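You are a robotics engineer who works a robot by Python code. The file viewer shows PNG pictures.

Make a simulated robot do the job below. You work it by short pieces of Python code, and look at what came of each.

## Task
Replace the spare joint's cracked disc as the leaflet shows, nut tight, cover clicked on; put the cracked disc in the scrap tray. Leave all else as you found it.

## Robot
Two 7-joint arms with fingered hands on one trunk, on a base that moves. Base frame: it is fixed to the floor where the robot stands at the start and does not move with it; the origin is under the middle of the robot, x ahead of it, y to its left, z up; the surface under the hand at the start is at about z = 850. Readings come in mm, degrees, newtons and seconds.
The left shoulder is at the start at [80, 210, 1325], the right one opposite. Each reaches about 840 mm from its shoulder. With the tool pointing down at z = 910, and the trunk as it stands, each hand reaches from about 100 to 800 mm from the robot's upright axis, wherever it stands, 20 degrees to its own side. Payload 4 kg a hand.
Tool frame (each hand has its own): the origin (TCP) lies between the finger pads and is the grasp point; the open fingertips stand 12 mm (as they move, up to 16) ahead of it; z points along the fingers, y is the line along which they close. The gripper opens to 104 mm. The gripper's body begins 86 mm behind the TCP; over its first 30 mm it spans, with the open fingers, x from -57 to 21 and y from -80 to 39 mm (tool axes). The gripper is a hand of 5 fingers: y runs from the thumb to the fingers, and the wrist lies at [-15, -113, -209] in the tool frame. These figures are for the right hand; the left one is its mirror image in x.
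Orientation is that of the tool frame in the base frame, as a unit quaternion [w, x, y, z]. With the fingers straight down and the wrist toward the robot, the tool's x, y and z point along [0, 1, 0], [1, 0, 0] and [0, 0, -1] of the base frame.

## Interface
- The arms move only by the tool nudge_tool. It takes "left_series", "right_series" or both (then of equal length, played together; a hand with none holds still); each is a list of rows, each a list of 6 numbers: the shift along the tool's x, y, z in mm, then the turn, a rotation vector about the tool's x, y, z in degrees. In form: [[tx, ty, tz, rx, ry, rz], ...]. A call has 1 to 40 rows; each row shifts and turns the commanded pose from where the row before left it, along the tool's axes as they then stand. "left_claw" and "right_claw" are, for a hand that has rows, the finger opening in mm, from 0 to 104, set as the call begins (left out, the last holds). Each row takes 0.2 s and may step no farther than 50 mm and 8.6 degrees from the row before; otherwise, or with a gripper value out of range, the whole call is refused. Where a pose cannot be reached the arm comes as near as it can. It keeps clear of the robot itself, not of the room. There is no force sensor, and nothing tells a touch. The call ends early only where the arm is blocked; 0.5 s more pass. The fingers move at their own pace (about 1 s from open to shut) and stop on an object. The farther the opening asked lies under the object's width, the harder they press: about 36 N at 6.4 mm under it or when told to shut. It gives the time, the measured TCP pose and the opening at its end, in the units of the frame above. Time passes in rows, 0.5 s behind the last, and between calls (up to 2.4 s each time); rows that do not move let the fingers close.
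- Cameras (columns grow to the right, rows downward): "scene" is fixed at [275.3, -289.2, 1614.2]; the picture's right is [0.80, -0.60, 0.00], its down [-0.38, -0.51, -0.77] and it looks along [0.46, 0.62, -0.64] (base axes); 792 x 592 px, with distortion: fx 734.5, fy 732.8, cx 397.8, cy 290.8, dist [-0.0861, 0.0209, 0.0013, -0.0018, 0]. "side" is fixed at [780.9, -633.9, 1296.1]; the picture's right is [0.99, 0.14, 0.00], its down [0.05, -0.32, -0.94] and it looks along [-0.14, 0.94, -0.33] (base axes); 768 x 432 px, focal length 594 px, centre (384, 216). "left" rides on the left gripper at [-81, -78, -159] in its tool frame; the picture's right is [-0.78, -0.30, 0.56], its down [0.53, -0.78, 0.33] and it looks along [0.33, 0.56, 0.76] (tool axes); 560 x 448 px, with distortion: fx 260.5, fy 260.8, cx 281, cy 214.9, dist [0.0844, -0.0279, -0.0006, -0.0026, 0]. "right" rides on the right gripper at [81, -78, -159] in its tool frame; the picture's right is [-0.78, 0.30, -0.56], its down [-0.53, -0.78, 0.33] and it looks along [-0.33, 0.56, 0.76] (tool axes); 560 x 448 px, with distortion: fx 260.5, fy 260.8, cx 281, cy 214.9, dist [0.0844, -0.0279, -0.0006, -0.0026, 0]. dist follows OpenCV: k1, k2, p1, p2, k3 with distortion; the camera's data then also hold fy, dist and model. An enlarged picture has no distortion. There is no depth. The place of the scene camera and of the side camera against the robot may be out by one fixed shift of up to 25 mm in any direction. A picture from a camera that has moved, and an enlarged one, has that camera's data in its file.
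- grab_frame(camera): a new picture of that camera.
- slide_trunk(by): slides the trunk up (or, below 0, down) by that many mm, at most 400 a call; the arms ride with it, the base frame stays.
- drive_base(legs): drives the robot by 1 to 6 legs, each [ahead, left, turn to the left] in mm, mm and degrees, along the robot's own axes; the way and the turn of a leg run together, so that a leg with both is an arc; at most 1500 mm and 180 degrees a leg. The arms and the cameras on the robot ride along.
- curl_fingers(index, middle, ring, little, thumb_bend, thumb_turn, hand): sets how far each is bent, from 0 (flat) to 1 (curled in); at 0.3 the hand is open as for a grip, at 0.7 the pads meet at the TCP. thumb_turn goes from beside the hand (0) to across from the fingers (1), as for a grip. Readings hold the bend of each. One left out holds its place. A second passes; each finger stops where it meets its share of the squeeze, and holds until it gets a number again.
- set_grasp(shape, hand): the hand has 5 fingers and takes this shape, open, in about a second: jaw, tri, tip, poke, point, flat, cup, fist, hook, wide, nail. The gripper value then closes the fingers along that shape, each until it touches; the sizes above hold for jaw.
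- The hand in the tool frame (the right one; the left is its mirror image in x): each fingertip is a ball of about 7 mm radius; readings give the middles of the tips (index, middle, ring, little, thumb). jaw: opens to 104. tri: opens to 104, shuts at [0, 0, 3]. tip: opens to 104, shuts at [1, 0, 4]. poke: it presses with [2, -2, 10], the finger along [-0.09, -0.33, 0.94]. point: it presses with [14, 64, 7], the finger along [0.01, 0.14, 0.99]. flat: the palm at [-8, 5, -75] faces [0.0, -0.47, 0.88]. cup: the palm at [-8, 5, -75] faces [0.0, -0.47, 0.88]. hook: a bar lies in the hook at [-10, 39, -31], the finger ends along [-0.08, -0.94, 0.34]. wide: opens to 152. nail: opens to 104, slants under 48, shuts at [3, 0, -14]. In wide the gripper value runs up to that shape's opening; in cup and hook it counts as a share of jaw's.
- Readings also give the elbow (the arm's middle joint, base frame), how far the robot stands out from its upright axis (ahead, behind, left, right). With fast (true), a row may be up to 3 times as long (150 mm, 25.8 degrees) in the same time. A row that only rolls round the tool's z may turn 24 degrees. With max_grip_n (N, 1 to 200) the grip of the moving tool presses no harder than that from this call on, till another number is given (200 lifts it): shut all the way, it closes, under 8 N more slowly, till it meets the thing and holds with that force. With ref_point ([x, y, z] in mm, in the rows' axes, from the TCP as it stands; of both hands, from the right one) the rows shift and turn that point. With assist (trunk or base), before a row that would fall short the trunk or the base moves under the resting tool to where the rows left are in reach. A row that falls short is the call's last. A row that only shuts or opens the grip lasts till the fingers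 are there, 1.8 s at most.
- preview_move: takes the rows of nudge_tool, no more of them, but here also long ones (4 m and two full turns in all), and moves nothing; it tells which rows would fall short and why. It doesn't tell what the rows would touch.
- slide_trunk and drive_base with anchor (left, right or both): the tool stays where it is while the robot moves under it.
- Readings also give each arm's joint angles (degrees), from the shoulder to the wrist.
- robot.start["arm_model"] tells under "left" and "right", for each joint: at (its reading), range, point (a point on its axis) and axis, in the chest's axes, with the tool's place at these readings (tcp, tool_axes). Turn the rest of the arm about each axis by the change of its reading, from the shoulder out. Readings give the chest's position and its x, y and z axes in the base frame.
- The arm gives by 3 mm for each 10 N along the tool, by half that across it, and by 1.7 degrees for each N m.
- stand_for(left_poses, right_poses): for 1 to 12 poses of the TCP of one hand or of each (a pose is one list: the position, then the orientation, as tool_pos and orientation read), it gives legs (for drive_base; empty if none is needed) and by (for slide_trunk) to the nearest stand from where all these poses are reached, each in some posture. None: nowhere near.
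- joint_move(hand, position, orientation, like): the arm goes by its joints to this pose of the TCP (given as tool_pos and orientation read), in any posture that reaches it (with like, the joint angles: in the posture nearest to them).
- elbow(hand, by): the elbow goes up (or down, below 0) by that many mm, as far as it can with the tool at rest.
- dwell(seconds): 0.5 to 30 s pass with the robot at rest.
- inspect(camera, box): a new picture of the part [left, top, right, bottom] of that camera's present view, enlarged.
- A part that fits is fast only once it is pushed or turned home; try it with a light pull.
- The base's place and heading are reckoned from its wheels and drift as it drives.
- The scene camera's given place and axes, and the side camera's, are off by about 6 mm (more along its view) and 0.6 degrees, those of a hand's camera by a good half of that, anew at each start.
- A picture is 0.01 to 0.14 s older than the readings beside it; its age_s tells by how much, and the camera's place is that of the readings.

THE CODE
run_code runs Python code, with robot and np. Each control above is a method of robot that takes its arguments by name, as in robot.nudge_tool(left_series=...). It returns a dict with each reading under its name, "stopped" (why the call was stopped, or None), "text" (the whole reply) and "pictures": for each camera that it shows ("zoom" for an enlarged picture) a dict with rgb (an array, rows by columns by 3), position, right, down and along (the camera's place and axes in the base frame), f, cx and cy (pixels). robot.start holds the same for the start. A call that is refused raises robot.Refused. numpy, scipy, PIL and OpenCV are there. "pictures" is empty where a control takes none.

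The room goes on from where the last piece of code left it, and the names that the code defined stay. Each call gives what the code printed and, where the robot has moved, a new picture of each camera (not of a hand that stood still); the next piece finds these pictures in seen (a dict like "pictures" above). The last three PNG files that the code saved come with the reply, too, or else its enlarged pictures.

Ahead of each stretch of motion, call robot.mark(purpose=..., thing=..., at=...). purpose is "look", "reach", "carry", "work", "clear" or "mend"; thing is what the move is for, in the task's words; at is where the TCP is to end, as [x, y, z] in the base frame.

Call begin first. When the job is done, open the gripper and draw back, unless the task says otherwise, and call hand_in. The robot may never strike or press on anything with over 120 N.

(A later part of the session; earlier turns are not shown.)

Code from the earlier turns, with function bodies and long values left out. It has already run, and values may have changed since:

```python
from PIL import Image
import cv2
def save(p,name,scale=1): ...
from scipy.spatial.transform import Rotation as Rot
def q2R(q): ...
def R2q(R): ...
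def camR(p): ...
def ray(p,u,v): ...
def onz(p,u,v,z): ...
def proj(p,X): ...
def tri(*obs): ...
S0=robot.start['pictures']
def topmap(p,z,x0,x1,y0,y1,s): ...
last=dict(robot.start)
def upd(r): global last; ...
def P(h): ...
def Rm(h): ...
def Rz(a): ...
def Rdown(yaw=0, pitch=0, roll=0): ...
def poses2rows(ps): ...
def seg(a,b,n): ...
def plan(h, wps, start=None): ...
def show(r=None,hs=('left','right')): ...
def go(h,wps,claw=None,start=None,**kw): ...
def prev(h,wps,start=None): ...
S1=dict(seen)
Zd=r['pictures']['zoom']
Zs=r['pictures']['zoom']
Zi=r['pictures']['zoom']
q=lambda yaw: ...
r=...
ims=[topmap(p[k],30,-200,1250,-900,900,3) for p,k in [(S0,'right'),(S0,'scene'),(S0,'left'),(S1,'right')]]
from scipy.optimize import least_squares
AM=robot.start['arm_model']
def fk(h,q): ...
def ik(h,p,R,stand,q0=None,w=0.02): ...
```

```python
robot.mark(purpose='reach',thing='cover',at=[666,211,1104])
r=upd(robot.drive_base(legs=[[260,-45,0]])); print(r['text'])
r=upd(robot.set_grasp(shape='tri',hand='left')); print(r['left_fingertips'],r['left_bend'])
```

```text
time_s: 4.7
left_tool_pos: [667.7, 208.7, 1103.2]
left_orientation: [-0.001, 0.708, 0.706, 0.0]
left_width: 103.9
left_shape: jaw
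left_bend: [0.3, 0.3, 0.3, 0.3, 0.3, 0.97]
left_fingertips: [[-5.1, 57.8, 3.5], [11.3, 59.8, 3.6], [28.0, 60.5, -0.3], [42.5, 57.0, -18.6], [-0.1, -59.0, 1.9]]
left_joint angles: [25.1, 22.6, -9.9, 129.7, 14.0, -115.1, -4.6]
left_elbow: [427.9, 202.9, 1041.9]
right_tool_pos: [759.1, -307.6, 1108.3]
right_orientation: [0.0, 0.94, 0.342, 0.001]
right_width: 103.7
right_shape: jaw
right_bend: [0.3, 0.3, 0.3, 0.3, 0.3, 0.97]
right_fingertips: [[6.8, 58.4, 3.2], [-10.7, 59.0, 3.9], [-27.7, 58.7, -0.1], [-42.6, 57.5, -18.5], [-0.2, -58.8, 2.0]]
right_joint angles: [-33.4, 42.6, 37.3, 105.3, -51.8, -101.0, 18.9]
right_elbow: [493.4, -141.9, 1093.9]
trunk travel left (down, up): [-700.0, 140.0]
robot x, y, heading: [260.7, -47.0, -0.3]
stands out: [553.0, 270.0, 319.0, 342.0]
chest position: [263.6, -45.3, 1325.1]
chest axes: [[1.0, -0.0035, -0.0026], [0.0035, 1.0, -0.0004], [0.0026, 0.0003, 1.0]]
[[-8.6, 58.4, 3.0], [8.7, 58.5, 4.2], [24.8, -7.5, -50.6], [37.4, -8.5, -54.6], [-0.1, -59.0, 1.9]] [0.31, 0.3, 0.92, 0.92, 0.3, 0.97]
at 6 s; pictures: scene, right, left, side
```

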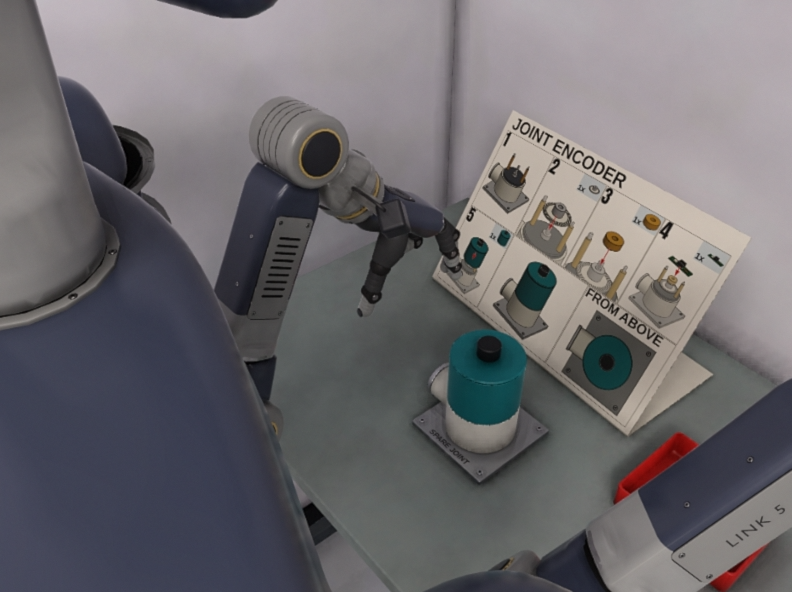

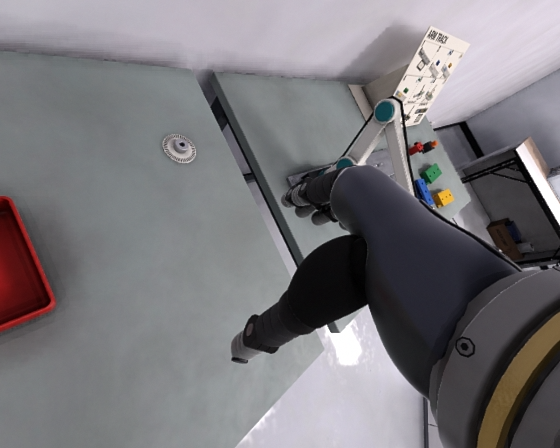

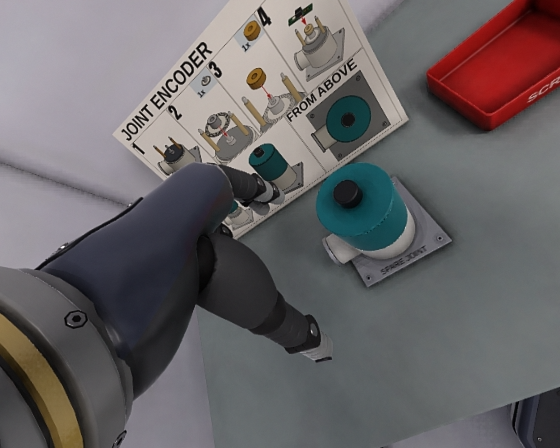

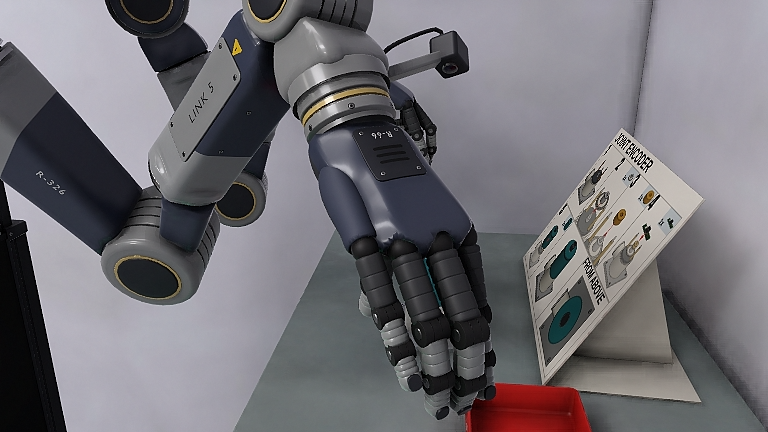

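```python
S2=dict(seen)
def zoom(cam,X=None,z=6,name=None,box=None):
    if box is None:
        p=robot.grab_frame(camera=cam)['pictures'][cam]; H,W=p['rgb'].shape[:2]
        u,v=proj(p,X); w=W/z;h=H/z
        l=min(max(u-w/2,0),W-w);t=min(max(v-h/2,0),H-h)
        box=[int(round(l)),int(round(t)),int(round(l+w)),int(round(t+h))]
    r=robot.inspect(camera=cam,box=box); p=dict(r['pictures']['zoom']); p['cam']=cam
    if cam in('left','right'): p['tp']=P(cam);p['tR']=Rm(cam)
    if name: save(p,name)
    return p
ZL1=zoom('left',box=[300,150,475,290]); save(ZL1,'a.png',2)
print({k:(np.round(v,5).tolist() if hasattr(v,'shape') else v) for k,v in ZL1.items() if k!='rgb'})
ZR1=zoom('right',box=[133,111,226,185]); save(ZR1,'b.png',1.5)
```

```text
{'position': [590.4, 128.6, 1263.7], 'right': [-0.2989, -0.7752, -0.5565], 'down': [-0.7757, 0.537, -0.3314], 'along': [0.5558, 0.3326, -0.7619], 'f': 834.8, 'cx': -51.9, 'cy': 206.4, 'age_s': 0.036, 'cam': 'left', 'tp': [668.2, 209.7, 1104.0], 'tR': [[0.00283, 0.99999, -0.00142], [0.99999, -0.00283, -0.00141], [-0.00142, -0.00141, -1.0]]}
at 6 s; pictures: a.png, b.png
```

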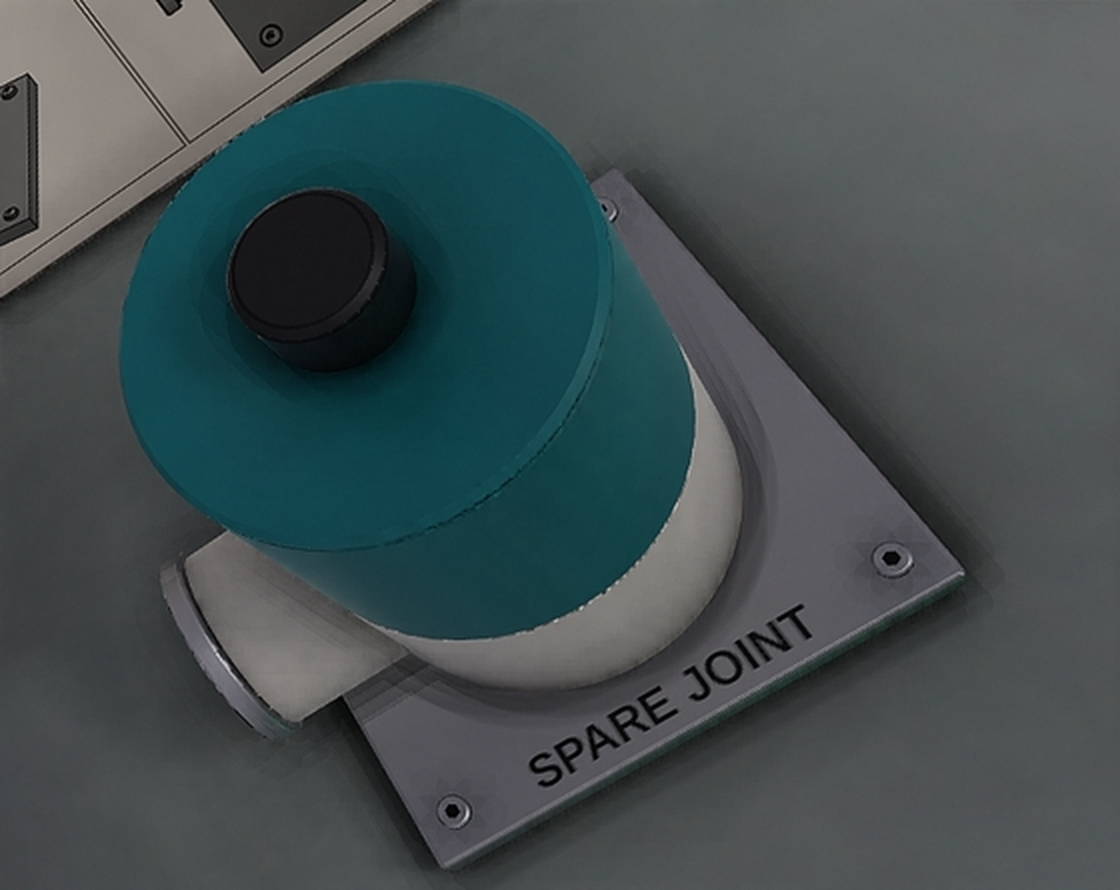

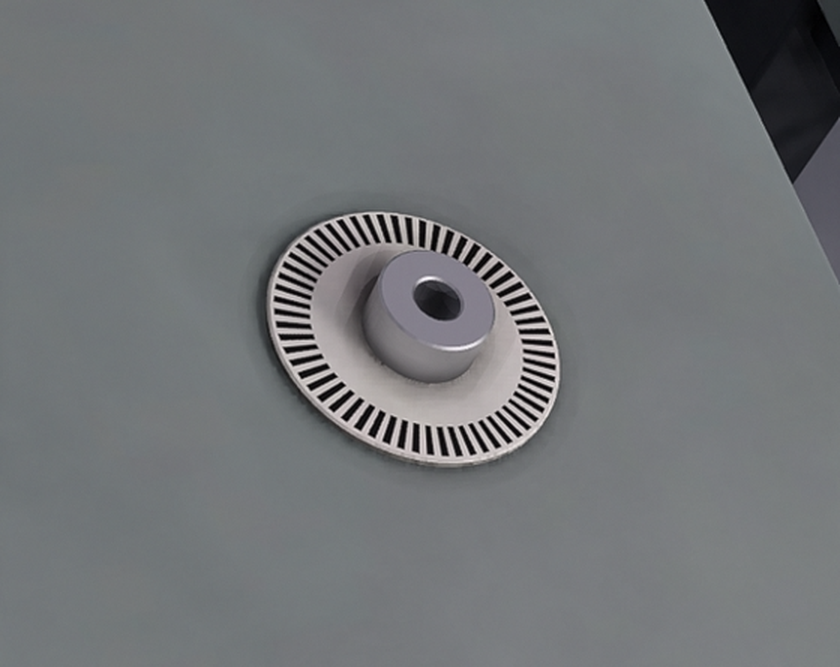

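```python
def circ(c,r,n=90):
    t=np.linspace(0,2*np.pi,n); return np.array(c,float)+np.stack([r*np.cos(t),r*np.sin(t),0*t],1)
def overlay(p,curves=(),pts=(),scale=2,name=None,col=(255,255,0)):
    im=cv2.resize(np.asarray(p['rgb']).astype(np.uint8),None,fx=scale,fy=scale,interpolation=cv2.INTER_CUBIC)
    for c in curves:
        uv=(proj(p,c)+.5)*scale-.5; cv2.polylines(im,[np.round(uv*16).astype(np.int32)],False,col,1,cv2.LINE_AA,4)
    for X in pts:
        u,v=(proj(p,X)+.5)*scale-.5; cv2.drawMarker(im,(int(round(u)),int(round(v))),(255,0,0),cv2.MARKER_CROSS,12,1)
    if name: Image.fromarray(im).save(name)
    return im
def fitcirc(p,uvs,z):
    X=np.array([onz(p,u,v,z) for u,v in uvs])[:,:2]
    s=least_squares(lambda a:np.linalg.norm(X-a[:2],axis=1)-a[2],np.r_[X.mean(0),10]); return s.x,np.abs(s.fun).max()
print('FR',tri((Zs,376,521),(Zi,266,370),(ZL1,445.3,279)),onz(ZL1,445.3,279,857))
print('FL',tri((Zs,178,342),(Zi,283,259),(ZL1,226,405)),onz(ZL1,226,405,857))
print('BR',tri((Zs,580,371),(Zi,504,383),(ZL1,301.5,104)),onz(ZL1,301.5,104,857))
print('knob',tri((Zs,408,78),(Zi,397,35),(ZL1,154,130)),onz(ZL1,154,130,1003))
print('cover top',fitcirc(ZL1,np.array([(121,350),(400,81),(612,270),(345,549),(200,168),(520,470),(160,462)])/2,985))
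print('cover bottom',fitcirc(ZL1,np.array([(400,632),(470,640),(600,600),(680,505),(694,410)])/2,912))
print('knob',fitcirc(ZL1,np.array([(227,283),(325,187),(388,248),(290,342),(360,310),(262,210)])/2,1002))
print('body',fitcirc(ZL1,np.array([(430,667),(540,690),(660,650),(735,545),(741,480)])/2,856))
print('disc',tri((Zd,284,108),(ZR1,438/1.5,299/1.5)), fitcirc(ZR1,np.array([(268,300),(370,212),(561,370),(465,465),(340,420),(500,265)])/1.5,852))
```

```text
FR (array([695.6,  98.2, 855. ]), [4.6, 3.4, 7.6]) [702.9  98.7 857. ]
FL (array([690.5, 208.5, 854.5]), [5.1, 3.3, 8.0]) [698.1 208.8 857. ]
BR (array([803.9, 102.1, 857.4]), [4.3, 3.8, 8.1]) [813.3 102.5 857. ]
knob (array([ 747.6,  155.8, 1003.5]), [3.6, 3.8, 7.2]) [ 756.4  156.3 1003. ]
cover top (array([754.8, 156.3,  46.9]), np.float64(0.8026688402902664))
cover bottom (array([752.1, 155.8,  45.2]), np.float64(0.313211056968278))
knob (array([756.8, 157.2,  15.1]), np.float64(0.19670966797574074))
body (array([756.3, 156.3,  47.8]), np.float64(0.29696005126962177))
disc (array([ 998.2, -393. ,  868.8]), [1.4, 1.4]) (array([ 999.8, -396.1,   27.5]), np.float64(0.9252817071382005))
at 6 s; pictures: none, as the robot has not moved
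```

```python
def resample(ps,n):
    # stretch a pose list to n rows
    m=len(ps)-1; out=[ps[0]]
    for i in range(1,n+1):
        s=i*m/n; k=min(int(np.floor(s)),m-1); t=s-k
        (p0,Ra),(p1,Rb)=ps[k],ps[k+1]
        out.append((p0+(p1-p0)*t,Ra@Rot.from_rotvec(Rot.from_matrix(Ra.T@Rb).as_rotvec()*t).as_matrix()))
    return out
def go2(lw,rw,lc=None,rc=None,preview=False,**kw):
    pl,pr=plan('left',lw),plan('right',rw); n=max(len(pl),len(pr))-1
    a=dict(left_series=poses2rows(resample(pl,n)),right_series=poses2rows(resample(pr,n)))
    if preview:
        r=robot.preview_move(**a); print(n,r['text'][:900]); return r
    if lc is not None:a['left_claw']=lc
    if rc is not None:a['right_claw']=rc
    r=upd(robot.nudge_tool(**a,**kw)); show(r); return r
LW=[([756,156,1040],Rdown(-15),25)]; RW=[([615,-130,1030],Rdown(30))]
r=go2(LW,RW,preview=True)
if 'every row is in reach' in r['text']:
    robot.mark(purpose='reach',thing='cover',at=[756,156,1040])
    r=go2(LW,RW,lc=52); print(r['left_fingertips'])
```

```text
11 every row is in reach
left fingertips at the last pose, as now bent (base frame): [[808.0, 130.0, 1038.0], [813.0, 147.0, 1037.0], [754.0, 180.0, 1091.0], [756.0, 192.0, 1096.0], [697.0, 169.0, 1039.0]]
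right fingertips at the last pose, as now bent (base frame): [[662.0, -97.0, 1028.0], [671.0, -111.0, 1027.0], [680.0, -126.0, 1031.0], [686.0, -140.0, 1050.0], [564.0, -160.0, 1029.0]]
t 9.1 stopped None
left [ 754.   155.7 1040.1] yaw -14.8 z [-0.004, -0.001, -1.0] w 51.5 tri q [18.8, 22.5, -14.6, 109.0, 16.4, -94.6, -11.4]
right [ 615.9 -130.3 1029.4] yaw 29.7 z [0.002, -0.001, -1.0] w 103.7 jaw q [-52.6, 0.0, 35.3, 131.8, 7.5, -95.2, -9.6]
[[-9.1, 32.9, 3.6], [8.6, 33.5, 3.7], [25.0, -6.9, -56.0], [37.4, -8.1, -61.3], [0.1, -33.8, 2.5]]
at 9 s; pictures: scene, right, left, side
```

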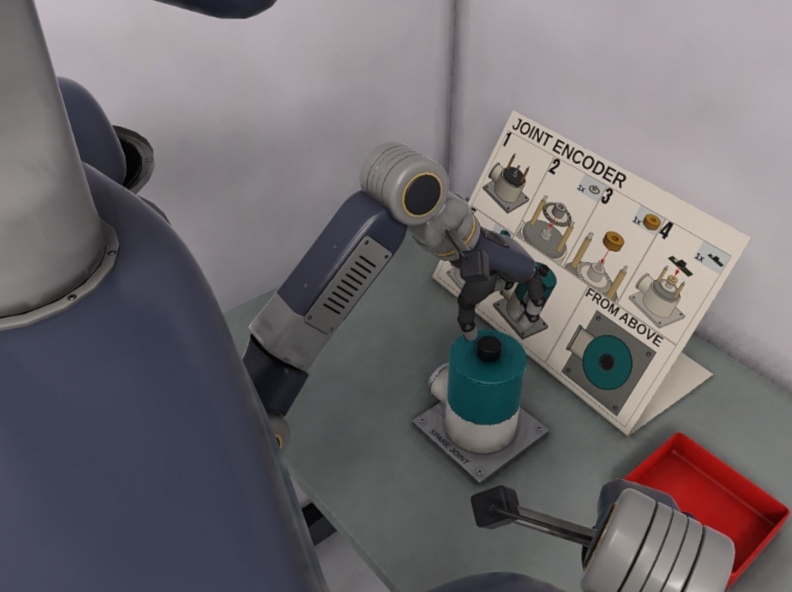

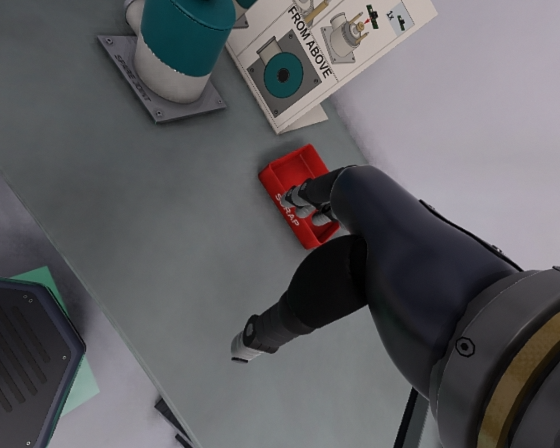

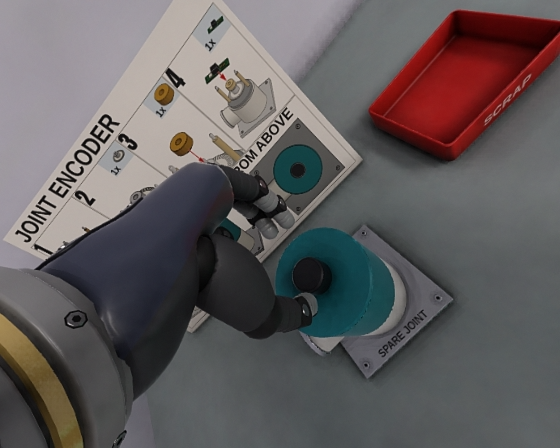

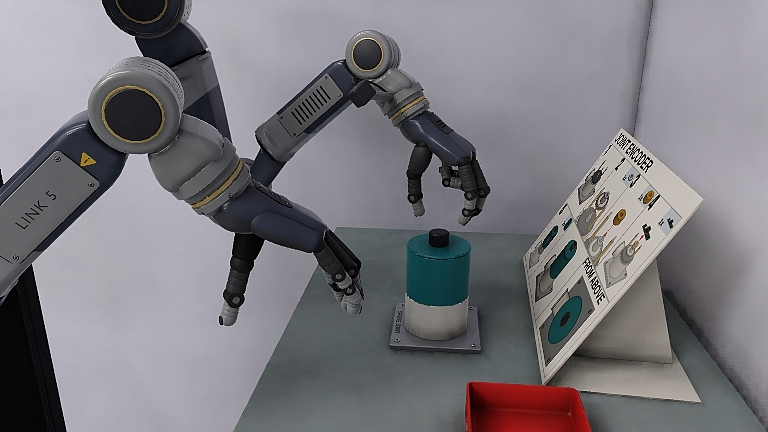

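```python
def tips(h): return P(h)+np.array(last[h+'_fingertips'])@Rm(h).T
ZL2=zoom('left',box=[245,195,475,385]); 
ZI2=zoom('side',box=[380,175,520,255]); 
ZR2=zoom('right',box=[85,0,245,128]); 
ZS2=zoom('scene',box=[430,285,562,384])
print(last['left_tool_pos'],ZL2['position'],tips('left'))
overlay(ZL2,pts=tips('left')[[0,1,4]],name='a.png')
a=overlay(ZI2,pts=tips('left')[[0,1,4]],scale=1.5); b=overlay(ZS2,pts=tips('left')[[0,1,4]],scale=1152/792)
Image.fromarray(np.vstack([a,b[:,:1152]])).save('b.png')
save(ZR2,'c.png',2)
```

```text
[754.0, 155.7, 1040.1] [ 658.5   95.8 1200.4] [[ 783.5  138.5 1036.4]
 [ 788.6  155.5 1036.2]
 [ 754.   181.7 1096.1]
 [ 756.   194.  1101.4]
 [ 721.3  164.4 1037.7]]
at 9 s; pictures: a.png, b.png, c.png
```

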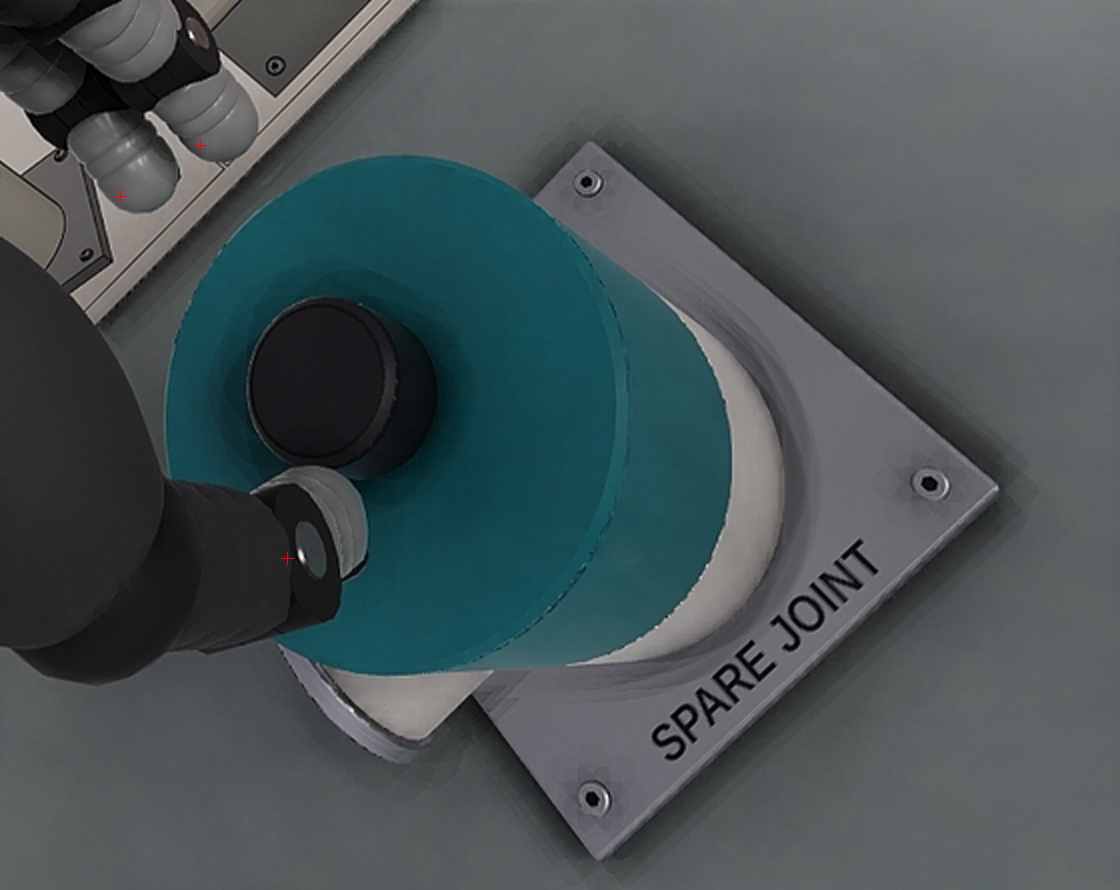

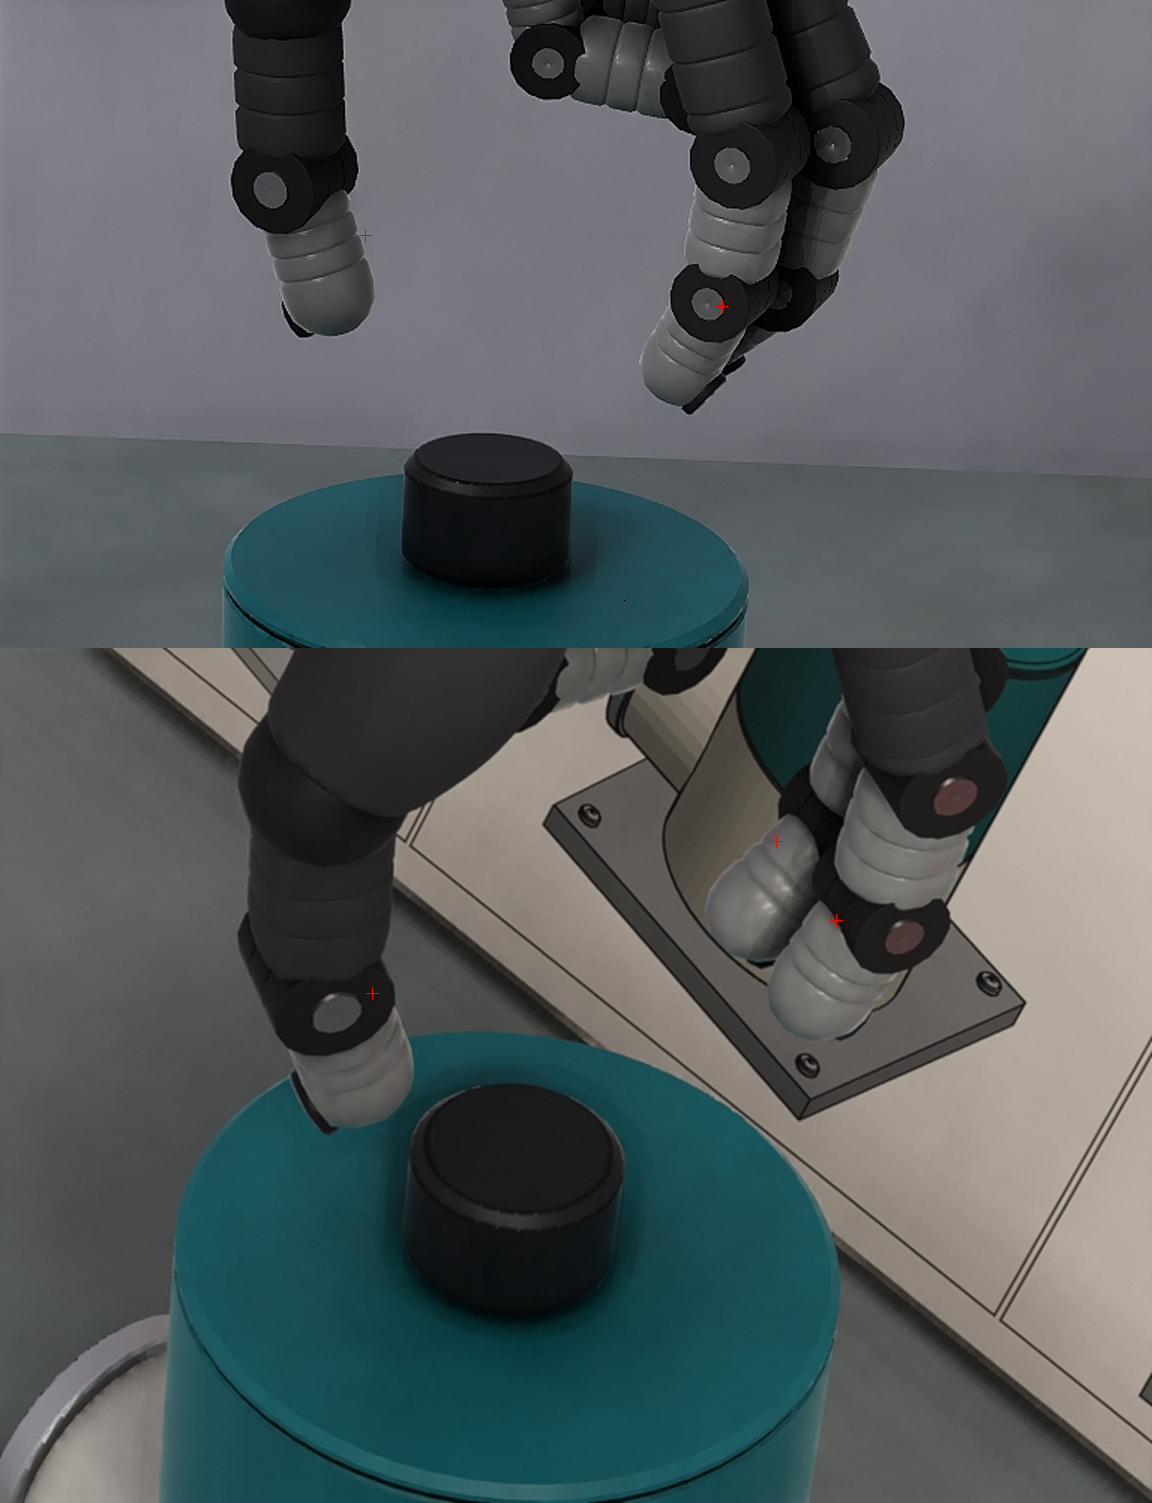

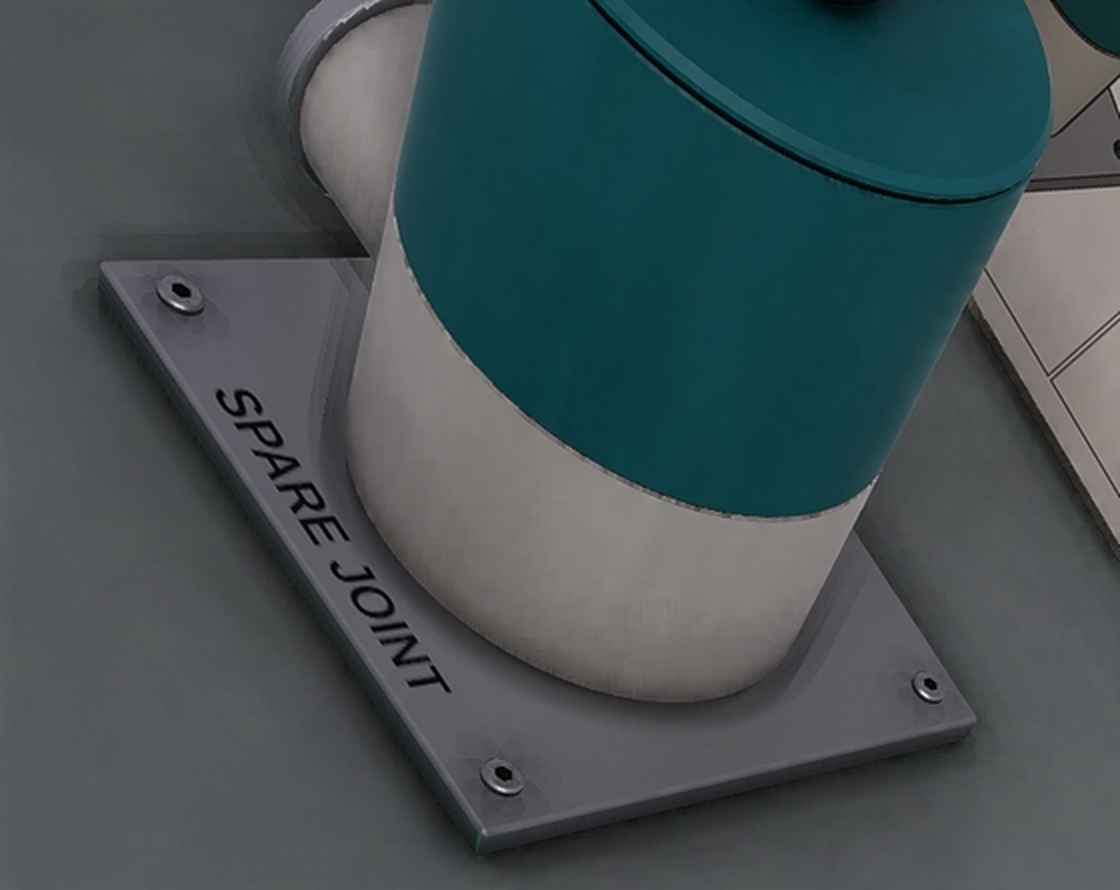

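```python
for p_,c_ in [(Zs,'scene'),(Zi,'side')]: p_['cam']=c_
OBS=[]  # (pic, point name or xyz, u, v, sigma_px)
def ob(p,name,u,v,s=1.,sig=1.0,off=0): OBS.append((p,name,(u+.5)/s-.5,(v-off+.5)/s-.5,sig))
ob(Zs,'FR',376,521);ob(Zi,'FR',266,370);ob(Zs,'FL',178,342);ob(Zi,'FL',283,259);ob(Zs,'BR',580,371);ob(Zi,'BR',504,383)
ob(Zs,'knob',408,78,sig=2);ob(Zi,'knob',397,35,sig=2)
ob(ZL1,'FR',891,558,2);ob(ZL1,'FL',452,810,2);ob(ZL1,'knob',305,260,2,2)
ob(ZL2,'FR',929,484,2);ob(ZL2,'FL',592,799,2);ob(ZL2,'BR',586,181,2);ob(ZL2,'knob',318,382,2,2)
ob(ZR2,'FR',503,774,2);ob(ZR2,'FL',181,290,2);ob(ZR2,'BR',930,684,2)
tl=tips('left')
ob(ZL2,tl[0],221,124,2,1.5);ob(ZL2,tl[1],139,173,2,1.5)
ob(ZI2,tl[4],330,292,1.5,2);ob(ZI2,tl[0],678,368,1.5,2);ob(ZI2,'knob',489,458,1.5,2)
k=1152/792
ob(ZS2,tl[0],817,991,k,2,648);ob(ZS2,tl[1],754,914,k,2,648);ob(ZS2,tl[4],359,1073,k,2,648);ob(ZS2,'knob',518,1148,k,2,648)
CAMS=['scene','side','left','right']
CAL={c:np.zeros(6) for c in CAMS}
PTS={'FR':[703,99,857],'FL':[698,209,857],'BR':[813,102,857],'knob':[756,156,1003]}
def cor(p,cal=None,extra=None):
    c=(cal or CAL)[p['cam']]; C=camR(p).T
    q=dict(p); q['position']=np.array(p['position'],float)+C@c[:3]
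    C2=C@Rot.from_rotvec(np.radians(c[3:])).as_matrix()
    if extra is not None:
        q['position']=q['position']+extra[:3]; C2=Rot.from_rotvec(np.radians(extra[3:])).as_matrix()@C2
    q['right'],q['down'],q['along']=C2.T; return q
def BA(verbose=True):
    global CAL,PTS
    names=sorted({o[1] for o in OBS if isinstance(o[1],str)})
    hv=sorted({(o[0]['cam'],)+tuple(o[0]['position']) for o in OBS if o[0]['cam'] in('left','right')})
    def unpack(x):
        cal={c:x[6*i:6*i+6] for i,c in enumerate(CAMS)}; sh=x[24:27]
        pts={n:x[27+3*i:30+3*i] for i,n in enumerate(names)}; k=27+3*len(names)
        ex={h:x[k+6*i:k+6*i+6] for i,h in enumerate(hv)}
        return cal,sh,pts,ex
    def f(x):
        cal,sh,pts,ex=unpack(x); res=[]
        for p,n,u,v,s in OBS:
            X=pts[n] if isinstance(n,str) else n
            e=ex.get((p['cam'],)+tuple(p['position']))
            res+=list((proj(cor(p,cal,e),X)-[u,v])/s)
        for p,c in [(Zs,'scene'),(Zi,'side')]:
            res+=list((camR(p).T@cal[c][:3]-sh)/5)+list(cal[c][3:]/0.5)
        for c in('left','right'): res+=list(cal[c][:3]/2.5)+list(cal[c][3:]/0.3)
        res+=list(sh/15)
        for e in ex.values(): res+=list(e[:3]/0.4)+list(e[3:]/0.1)
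        return np.array(res)
    x0=np.r_[np.concatenate([CAL[c] for c in CAMS]),np.zeros(3),np.concatenate([PTS.get(n,[756,156,950]) for n in names]),np.zeros(6*len(hv))]
    s=least_squares(f,x0); cal,sh,pts,ex=unpack(s.x); CAL=cal; PTS.update(pts)
    if verbose:
        cov=np.linalg.inv(s.jac.T@s.jac); sd=np.sqrt(np.diag(cov))
        for c in CAMS: print(c,np.round(cal[c],2).tolist())
        for i,n in enumerate(names): print(n,pts[n],'+-',sd[27+3*i:30+3*i])
        r=s.fun[:2*len(OBS)].reshape(-1,2); print('rms',np.sqrt((r**2).mean()),'worst',[(OBS[i][0]['cam'],OBS[i][1] if isinstance(OBS[i][1],str) else 'tip',np.round(r[i],1).tolist()) for i in np.argsort(-np.abs(r).max(1))[:4]])
BA()
```

```text
scene [-2.03, -5.49, 3.4, 0.38, 0.35, 0.46]
side [5.24, -10.16, -9.88, -0.01, 0.03, 0.01]
left [-3.19, 1.89, -1.94, -0.41, 0.01, 0.32]
right [0.98, 1.08, -2.14, 0.04, 0.14, -0.1]
BR [807.1 107.7 861.6] +- [0.9 0.9 1.5]
FL [692.7 212.7 862.5] +- [0.8 1.2 1.7]
FR [697.4 103.3 861.6] +- [0.8 0.9 1.5]
knob [ 750.4  160.2 1009.8] +- [0.5 0.6 0.6]
rms 0.4762428395701057 worst [('scene', 'tip', [-1.9, -0.8]), ('scene', 'tip', [1.1, 0.1]), ('side', 'tip', [0.9, -0.9]), ('right', 'BR', [0.8, -0.1])]
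at 9 s; pictures: none, as the robot has not moved
```

```python
C=np.array([750.2,160.2])
def ydir(yaw): return np.array([np.cos(np.radians(yaw)),np.sin(np.radians(yaw)),0])
Z6=[[0,0,0,0,0,0]]
def grip(h,w,n=1,**kw):
    r=upd(robot.nudge_tool(**{h+'_series':Z6*n,h+'_claw':w},**kw)); show(r,(h,)); print(np.array(r[h+'_fingertips'])[[0,1,4]].tolist()); return r
g=np.r_[C,1005.5]-1.4*ydir(-15)
robot.mark(purpose='reach',thing='cover',at=g.tolist())
r=go('left',[(g+[0,0,14],Rdown(-15),12),(g,None,8)])
a=zoom('side',box=[380,190,520,270]); overlay(cor(a),[circ(np.r_[C,992],15),circ(np.r_[C,1008],15),circ(np.r_[C,990],47.5)],pts=tips('left')[[0,1,4]],scale=1.5,name='a.png')
```

```text
t 10.3 stopped None
left [ 749.7  159.6 1007.8] yaw -15.4 z [0.007, 0.0, -1.0] w 51.7 tri q [20.1, 16.6, -14.4, 107.9, 16.1, -88.0, -15.5]
at 10 s; pictures: scene, left, side, a.png
```

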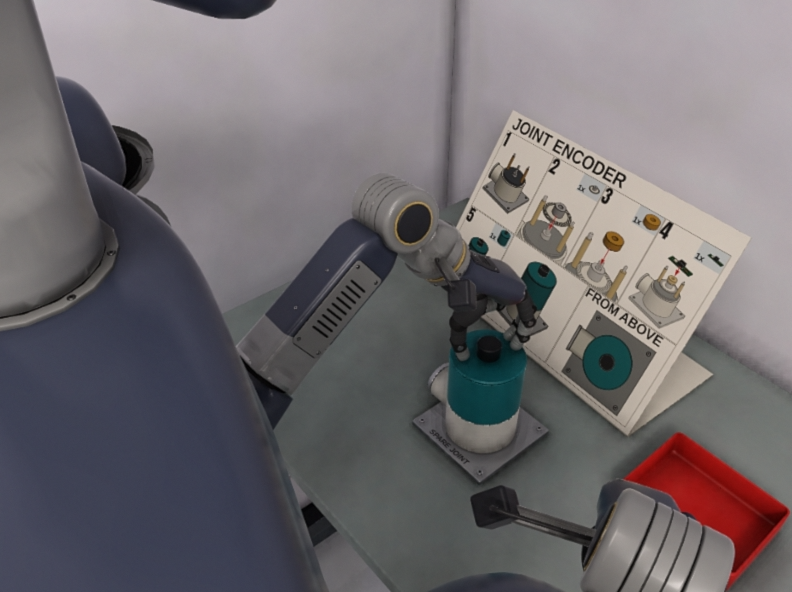

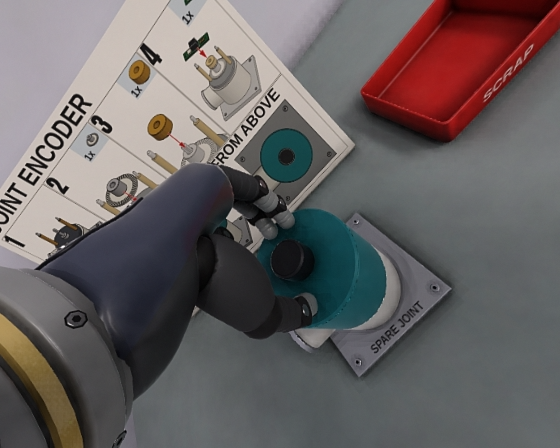

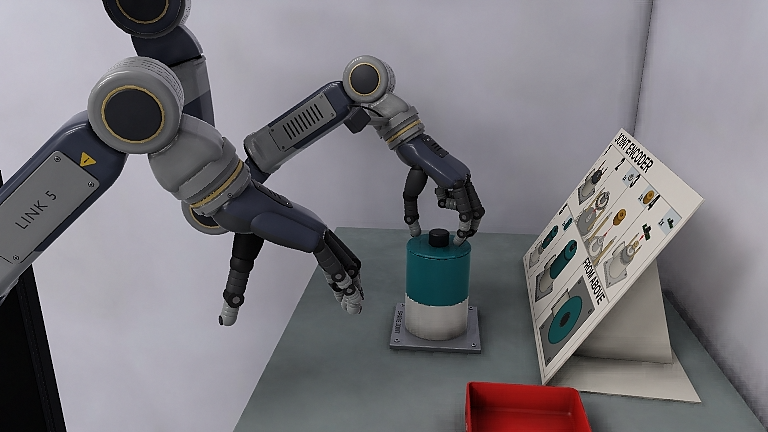

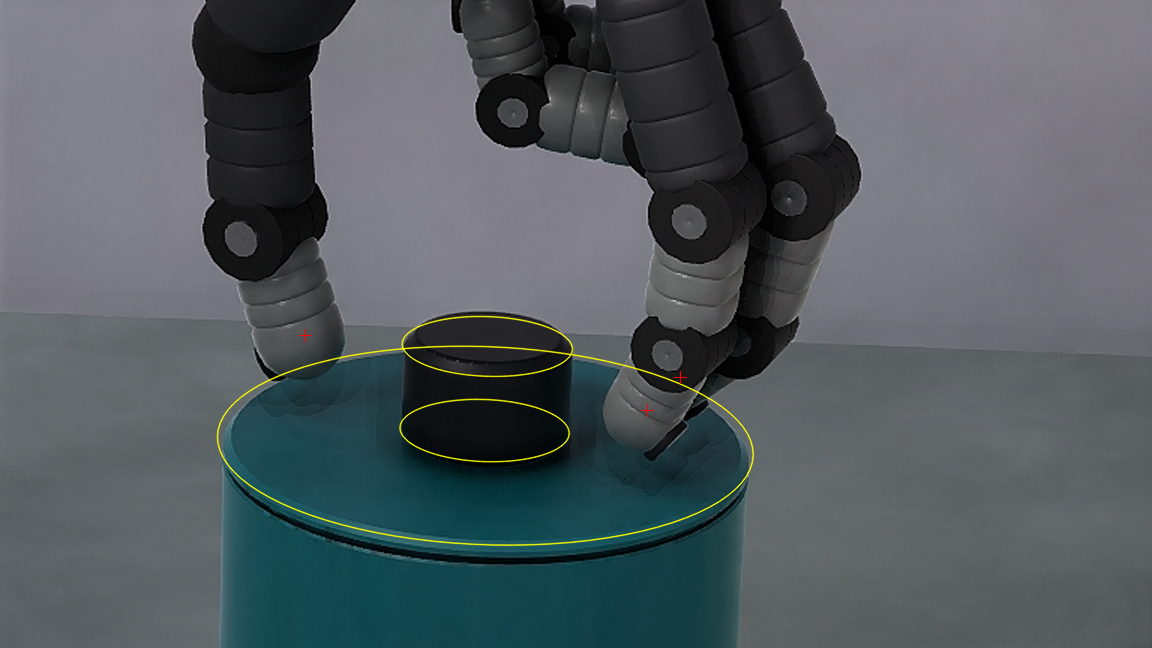

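```python
r=upd(robot.nudge_tool(left_series=[[0.5,-0.7,2.2,0,0,0]]+Z6*3,left_claw=10)); show(r,('left',)); print(r['left_fingertips'])
G_cover=(P('left'),Rm('left'),np.array(r['left_fingertips']))
ZC0=zoom('left',box=[225,185,405,329]); 
robot.mark(purpose='work',thing='cover',at=(P('left')+[0,0,16]).tolist())
r=upd(robot.nudge_tool(left_series=[[0,0,-3,0,0,0]]*4+[[0,0,-4,0,0,0]])); show(r,('left',)); print(r['left_fingertips'])
ZC1=zoom('left',box=[225,185,405,329]); Image.fromarray(np.hstack([ZC0['rgb'],ZC1['rgb']])).save('b.png')
a=zoom('side',box=[350,200,550,360],name='a.png')
```

```text
t 11.6 stopped None
left [ 747.8  159.4 1002.2] yaw -15.4 z [0.008, -0.001, -1.0] w 20.3 tri q [20.2, 16.1, -14.4, 107.9, 16.0, -87.6, -15.8]
[[-11.1, 17.5, 4.5], [15.7, 13.8, 2.2], [24.6, -6.8, -59.9], [36.1, -7.6, -66.3], [-0.2, -16.9, 2.3]]
t 13.1 stopped None
left [ 748.5  160.1 1019.7] yaw -15.5 z [0.008, -0.001, -1.0] w 17.3 tri q [20.0, 18.4, -14.2, 109.1, 16.5, -90.7, -14.8]
[[-11.2, 18.1, 3.5], [8.6, 17.8, 4.2], [24.7, -4.0, -65.4], [37.3, -5.1, -70.3], [1.0, -16.1, 1.5]]
at 13 s; pictures: scene, left, side, b.png, a.png
```

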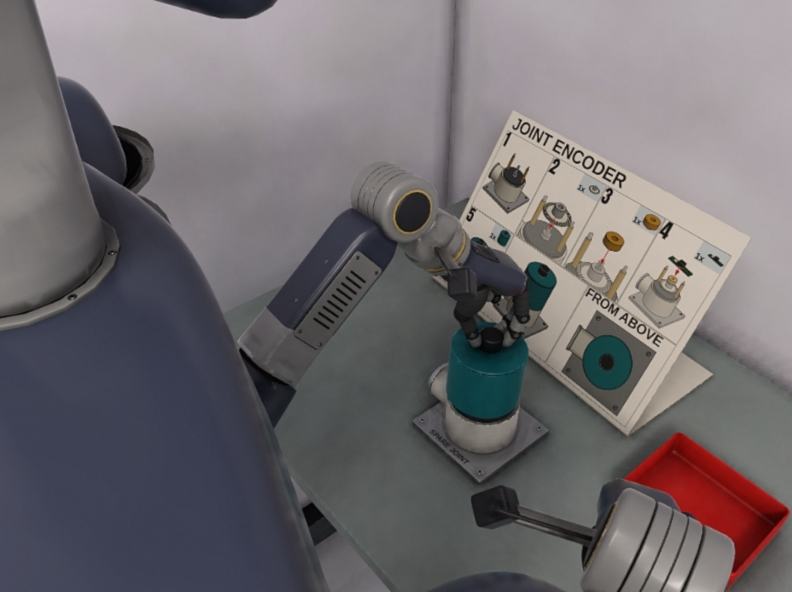

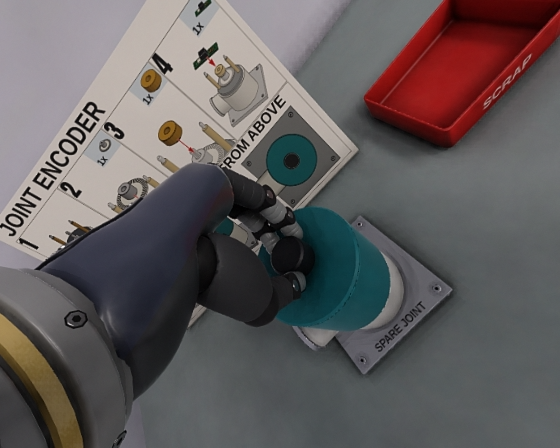

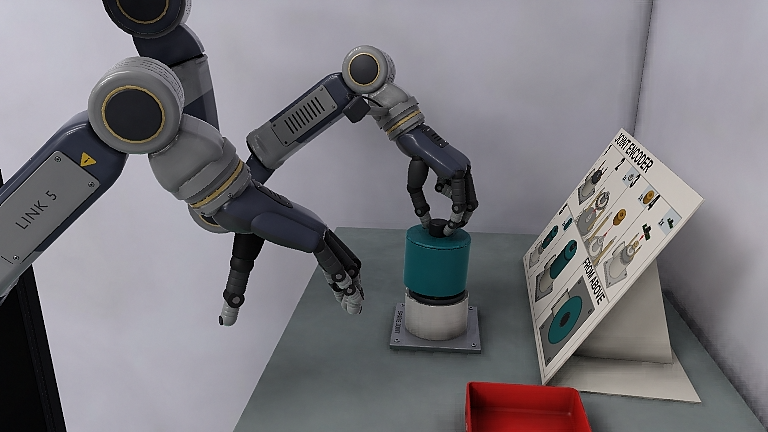

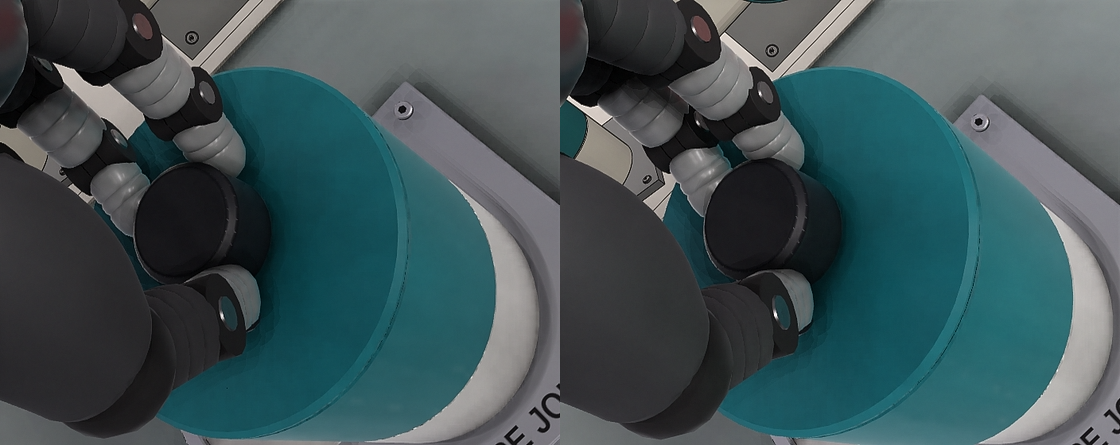

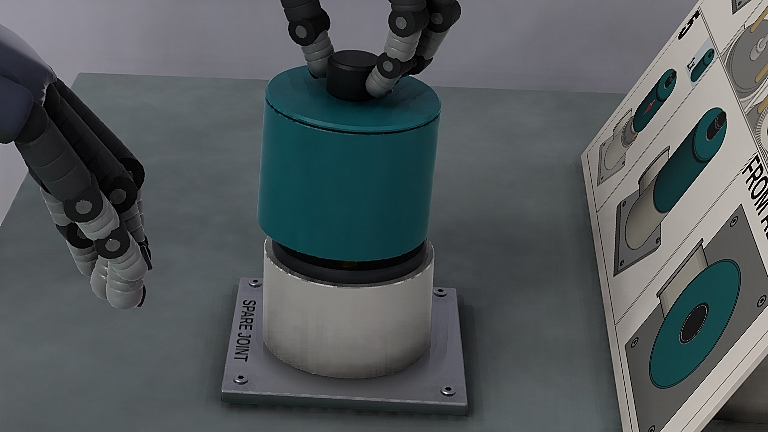

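```python
def tealpts(p,seed,step=4):
    im=np.asarray(p['rgb']).astype(np.float32); im=cv2.GaussianBlur(im,(0,0),0.8)
    s=(im[...,1]+im[...,2])/2
    m=((s-im[...,0])/(s+8)>0.36).astype(np.uint8)
    m=cv2.morphologyEx(m,cv2.MORPH_CLOSE,np.ones((5,5),np.uint8))
    cs,_=cv2.findContours(m,cv2.RETR_EXTERNAL,cv2.CHAIN_APPROX_NONE)
    uv=proj(cor(p),seed); c=max(cs,key=lambda c:cv2.pointPolygonTest(c,(float(uv[0]),float(uv[1])),True))[:,0,:].astype(float)
    H,W=m.shape; c=c[(c[:,0]>1)&(c[:,0]<W-2)&(c[:,1]>1)&(c[:,1]<H-2)]
    return c[::step]
def hulldist(uv,pts):
    h=cv2.convexHull(uv.astype(np.float32),returnPoints=False)[:,0]; V=uv[h]; E=np.roll(V,-1,0)-V
    N=np.stack([E[:,1],-E[:,0]],1); N/=np.linalg.norm(N,axis=1)[:,None]+1e-12
    if ((V.mean(0)-V)*N).sum(1).mean()>0: N=-N
    return (pts@N.T-(V*N).sum(1)).max(1)
def cylpts(b,tilt,prof):
    R=Rot.from_rotvec(np.radians([tilt[0],tilt[1],0])).as_matrix()
    return [np.array(b)+circ([0,0,z],r,60)@R.T for r,z in prof]
def fitcover(views,b0,free=False,r=46.6,H=83.5):
    data=[(cor(p),tealpts(p,np.array(b0)+[0,0,35])) for p in views]
    def f(x):
        rr,HH=(x[5],x[6]) if free else (r,H)
        X=np.vstack(cylpts(x[:3],x[3:5],[(rr,0),(rr,HH-1.5),(rr-1.5,HH)])); out=[]
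        for p,pts in data:
            dist=(x[:3]+[0,0,40]-p['position'])@p['along']; out.append((hulldist(proj(p,X),pts)+0.5)*dist/p['f'])
        return np.concatenate(out)
    x=np.r_[b0,0,0,[r,H] if free else []]
    for fs in (2,0.4): x=least_squares(f,x,loss='cauchy',f_scale=fs,diff_step=None).x
    print('bottom',x[:3],'tilt',np.round(x[3:5],2).tolist(),x[5:],'med',np.median(np.abs(f(x))).round(2)); return x
x=fitcover([Zs,Zi,ZL1,ZL2,ZR2],[750,160,908],free=True); CR,CH=x[5:]; COV0=x[:5].copy()
def coverviews(b):
    b=np.array(b,float)+[0,0,45]
    return [zoom('side',b,3.2),zoom('scene',b,4),zoom('left',b,2.2)]
V=coverviews([748,160,924]); x=fitcover(V,[748,160,924],r=CR,H=CH)
Image.fromarray(np.vstack([overlay(cor(p),cylpts(x[:3],x[3:5],[(CR,0),(CR,CH-1.5)]),scale=760/p['rgb'].shape[1])[:,:760] for p in V])).save('a.png')
```

```text
bottom [749.8 159.7 914.2] tilt [-0.63, 0.51] [46.  76.9] med 0.34
bottom [745.5 158.4 929.6] tilt [-0.06, 3.08] [] med 0.41
at 13 s; pictures: a.png
```

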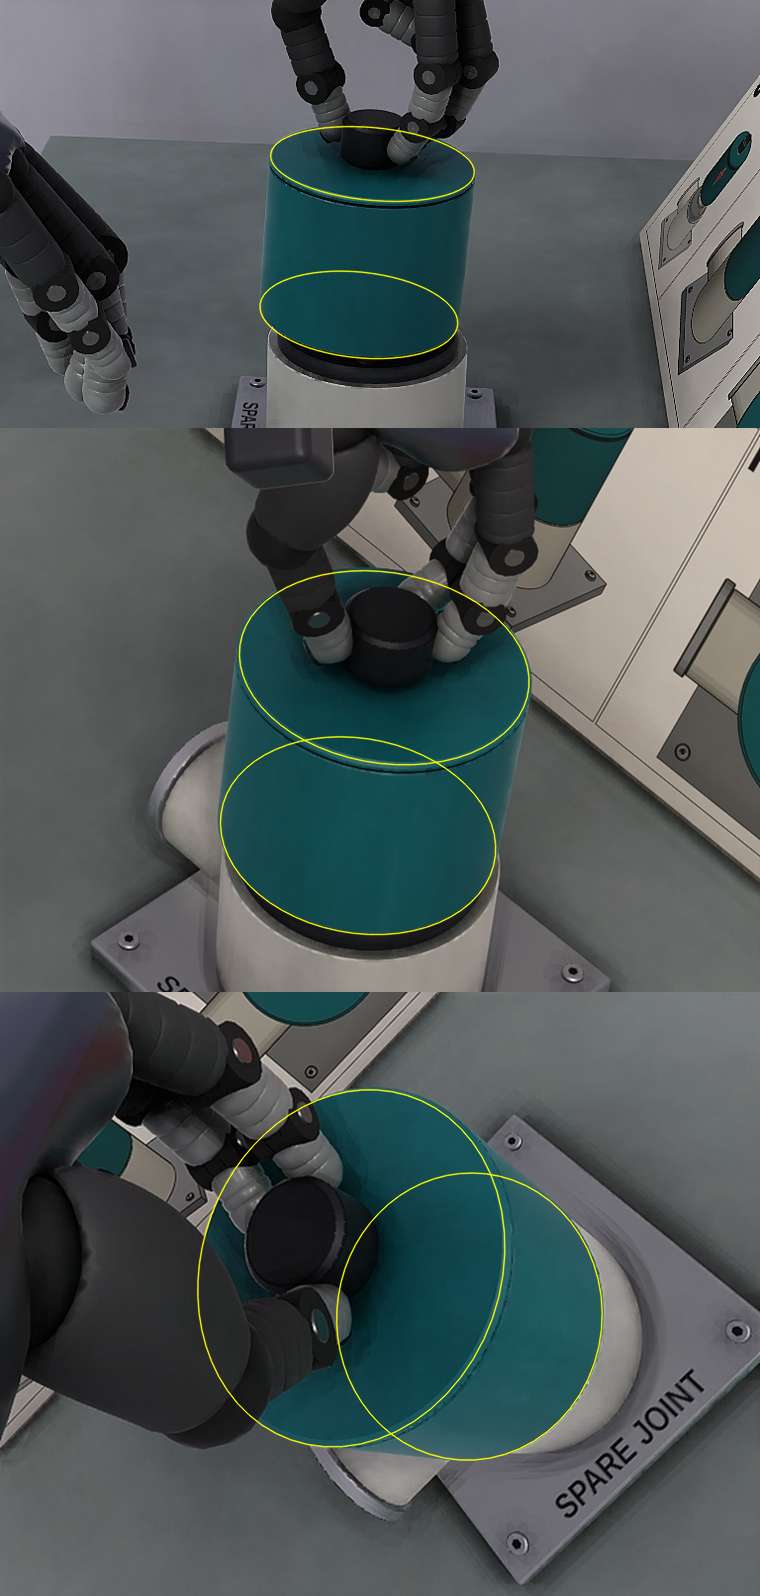

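```python
def tiltR(t): return Rot.from_rotvec(np.radians([t[0],t[1],0])).as_matrix()
def handfor(h,b,Rb,b2,Rb2):
    D=Rb2@Rb.T; return np.array(b2,float)+D@(P(h)-np.array(b,float)),D@Rm(h)
p1,R1=handfor('left',x[:3],tiltR(x[3:5]),[COV0[0],COV0[1],936],tiltR(COV0[3:5]))
print(p1)
robot.mark(purpose='carry',thing='cover',at=(p1+[0,0,70]).tolist())
r=go('left',[(p1,R1,4),(p1+[0,0,70],None,12)]); print(r['left_fingertips'])
V=coverviews([750,160,1005]); x=fitcover(V,[750,160,1005],r=CR,H=CH)
a=zoom('side',[750,160,965],5,'a.png');b=zoom('scene',[750,160,950],6,'b.png')
```

```text
[ 748.8  162.3 1026.1]
t 15.0 stopped None
left [ 748.7  161.9 1097. ] yaw -15.4 z [0.047, -0.012, -0.999] w 16.9 tri q [19.3, 28.8, -12.4, 113.9, 19.9, -102.8, -10.2]
[[-10.2, 19.3, 4.1], [8.2, 15.8, 3.5], [24.7, -4.0, -65.4], [37.3, -5.1, -70.3], [-4.5, -16.6, 1.9]]
bottom [ 748.5  152.1 1005.8] tilt [-2.87, 0.07] [] med 0.86
at 15 s; pictures: scene, left, side, a.png, b.png
```

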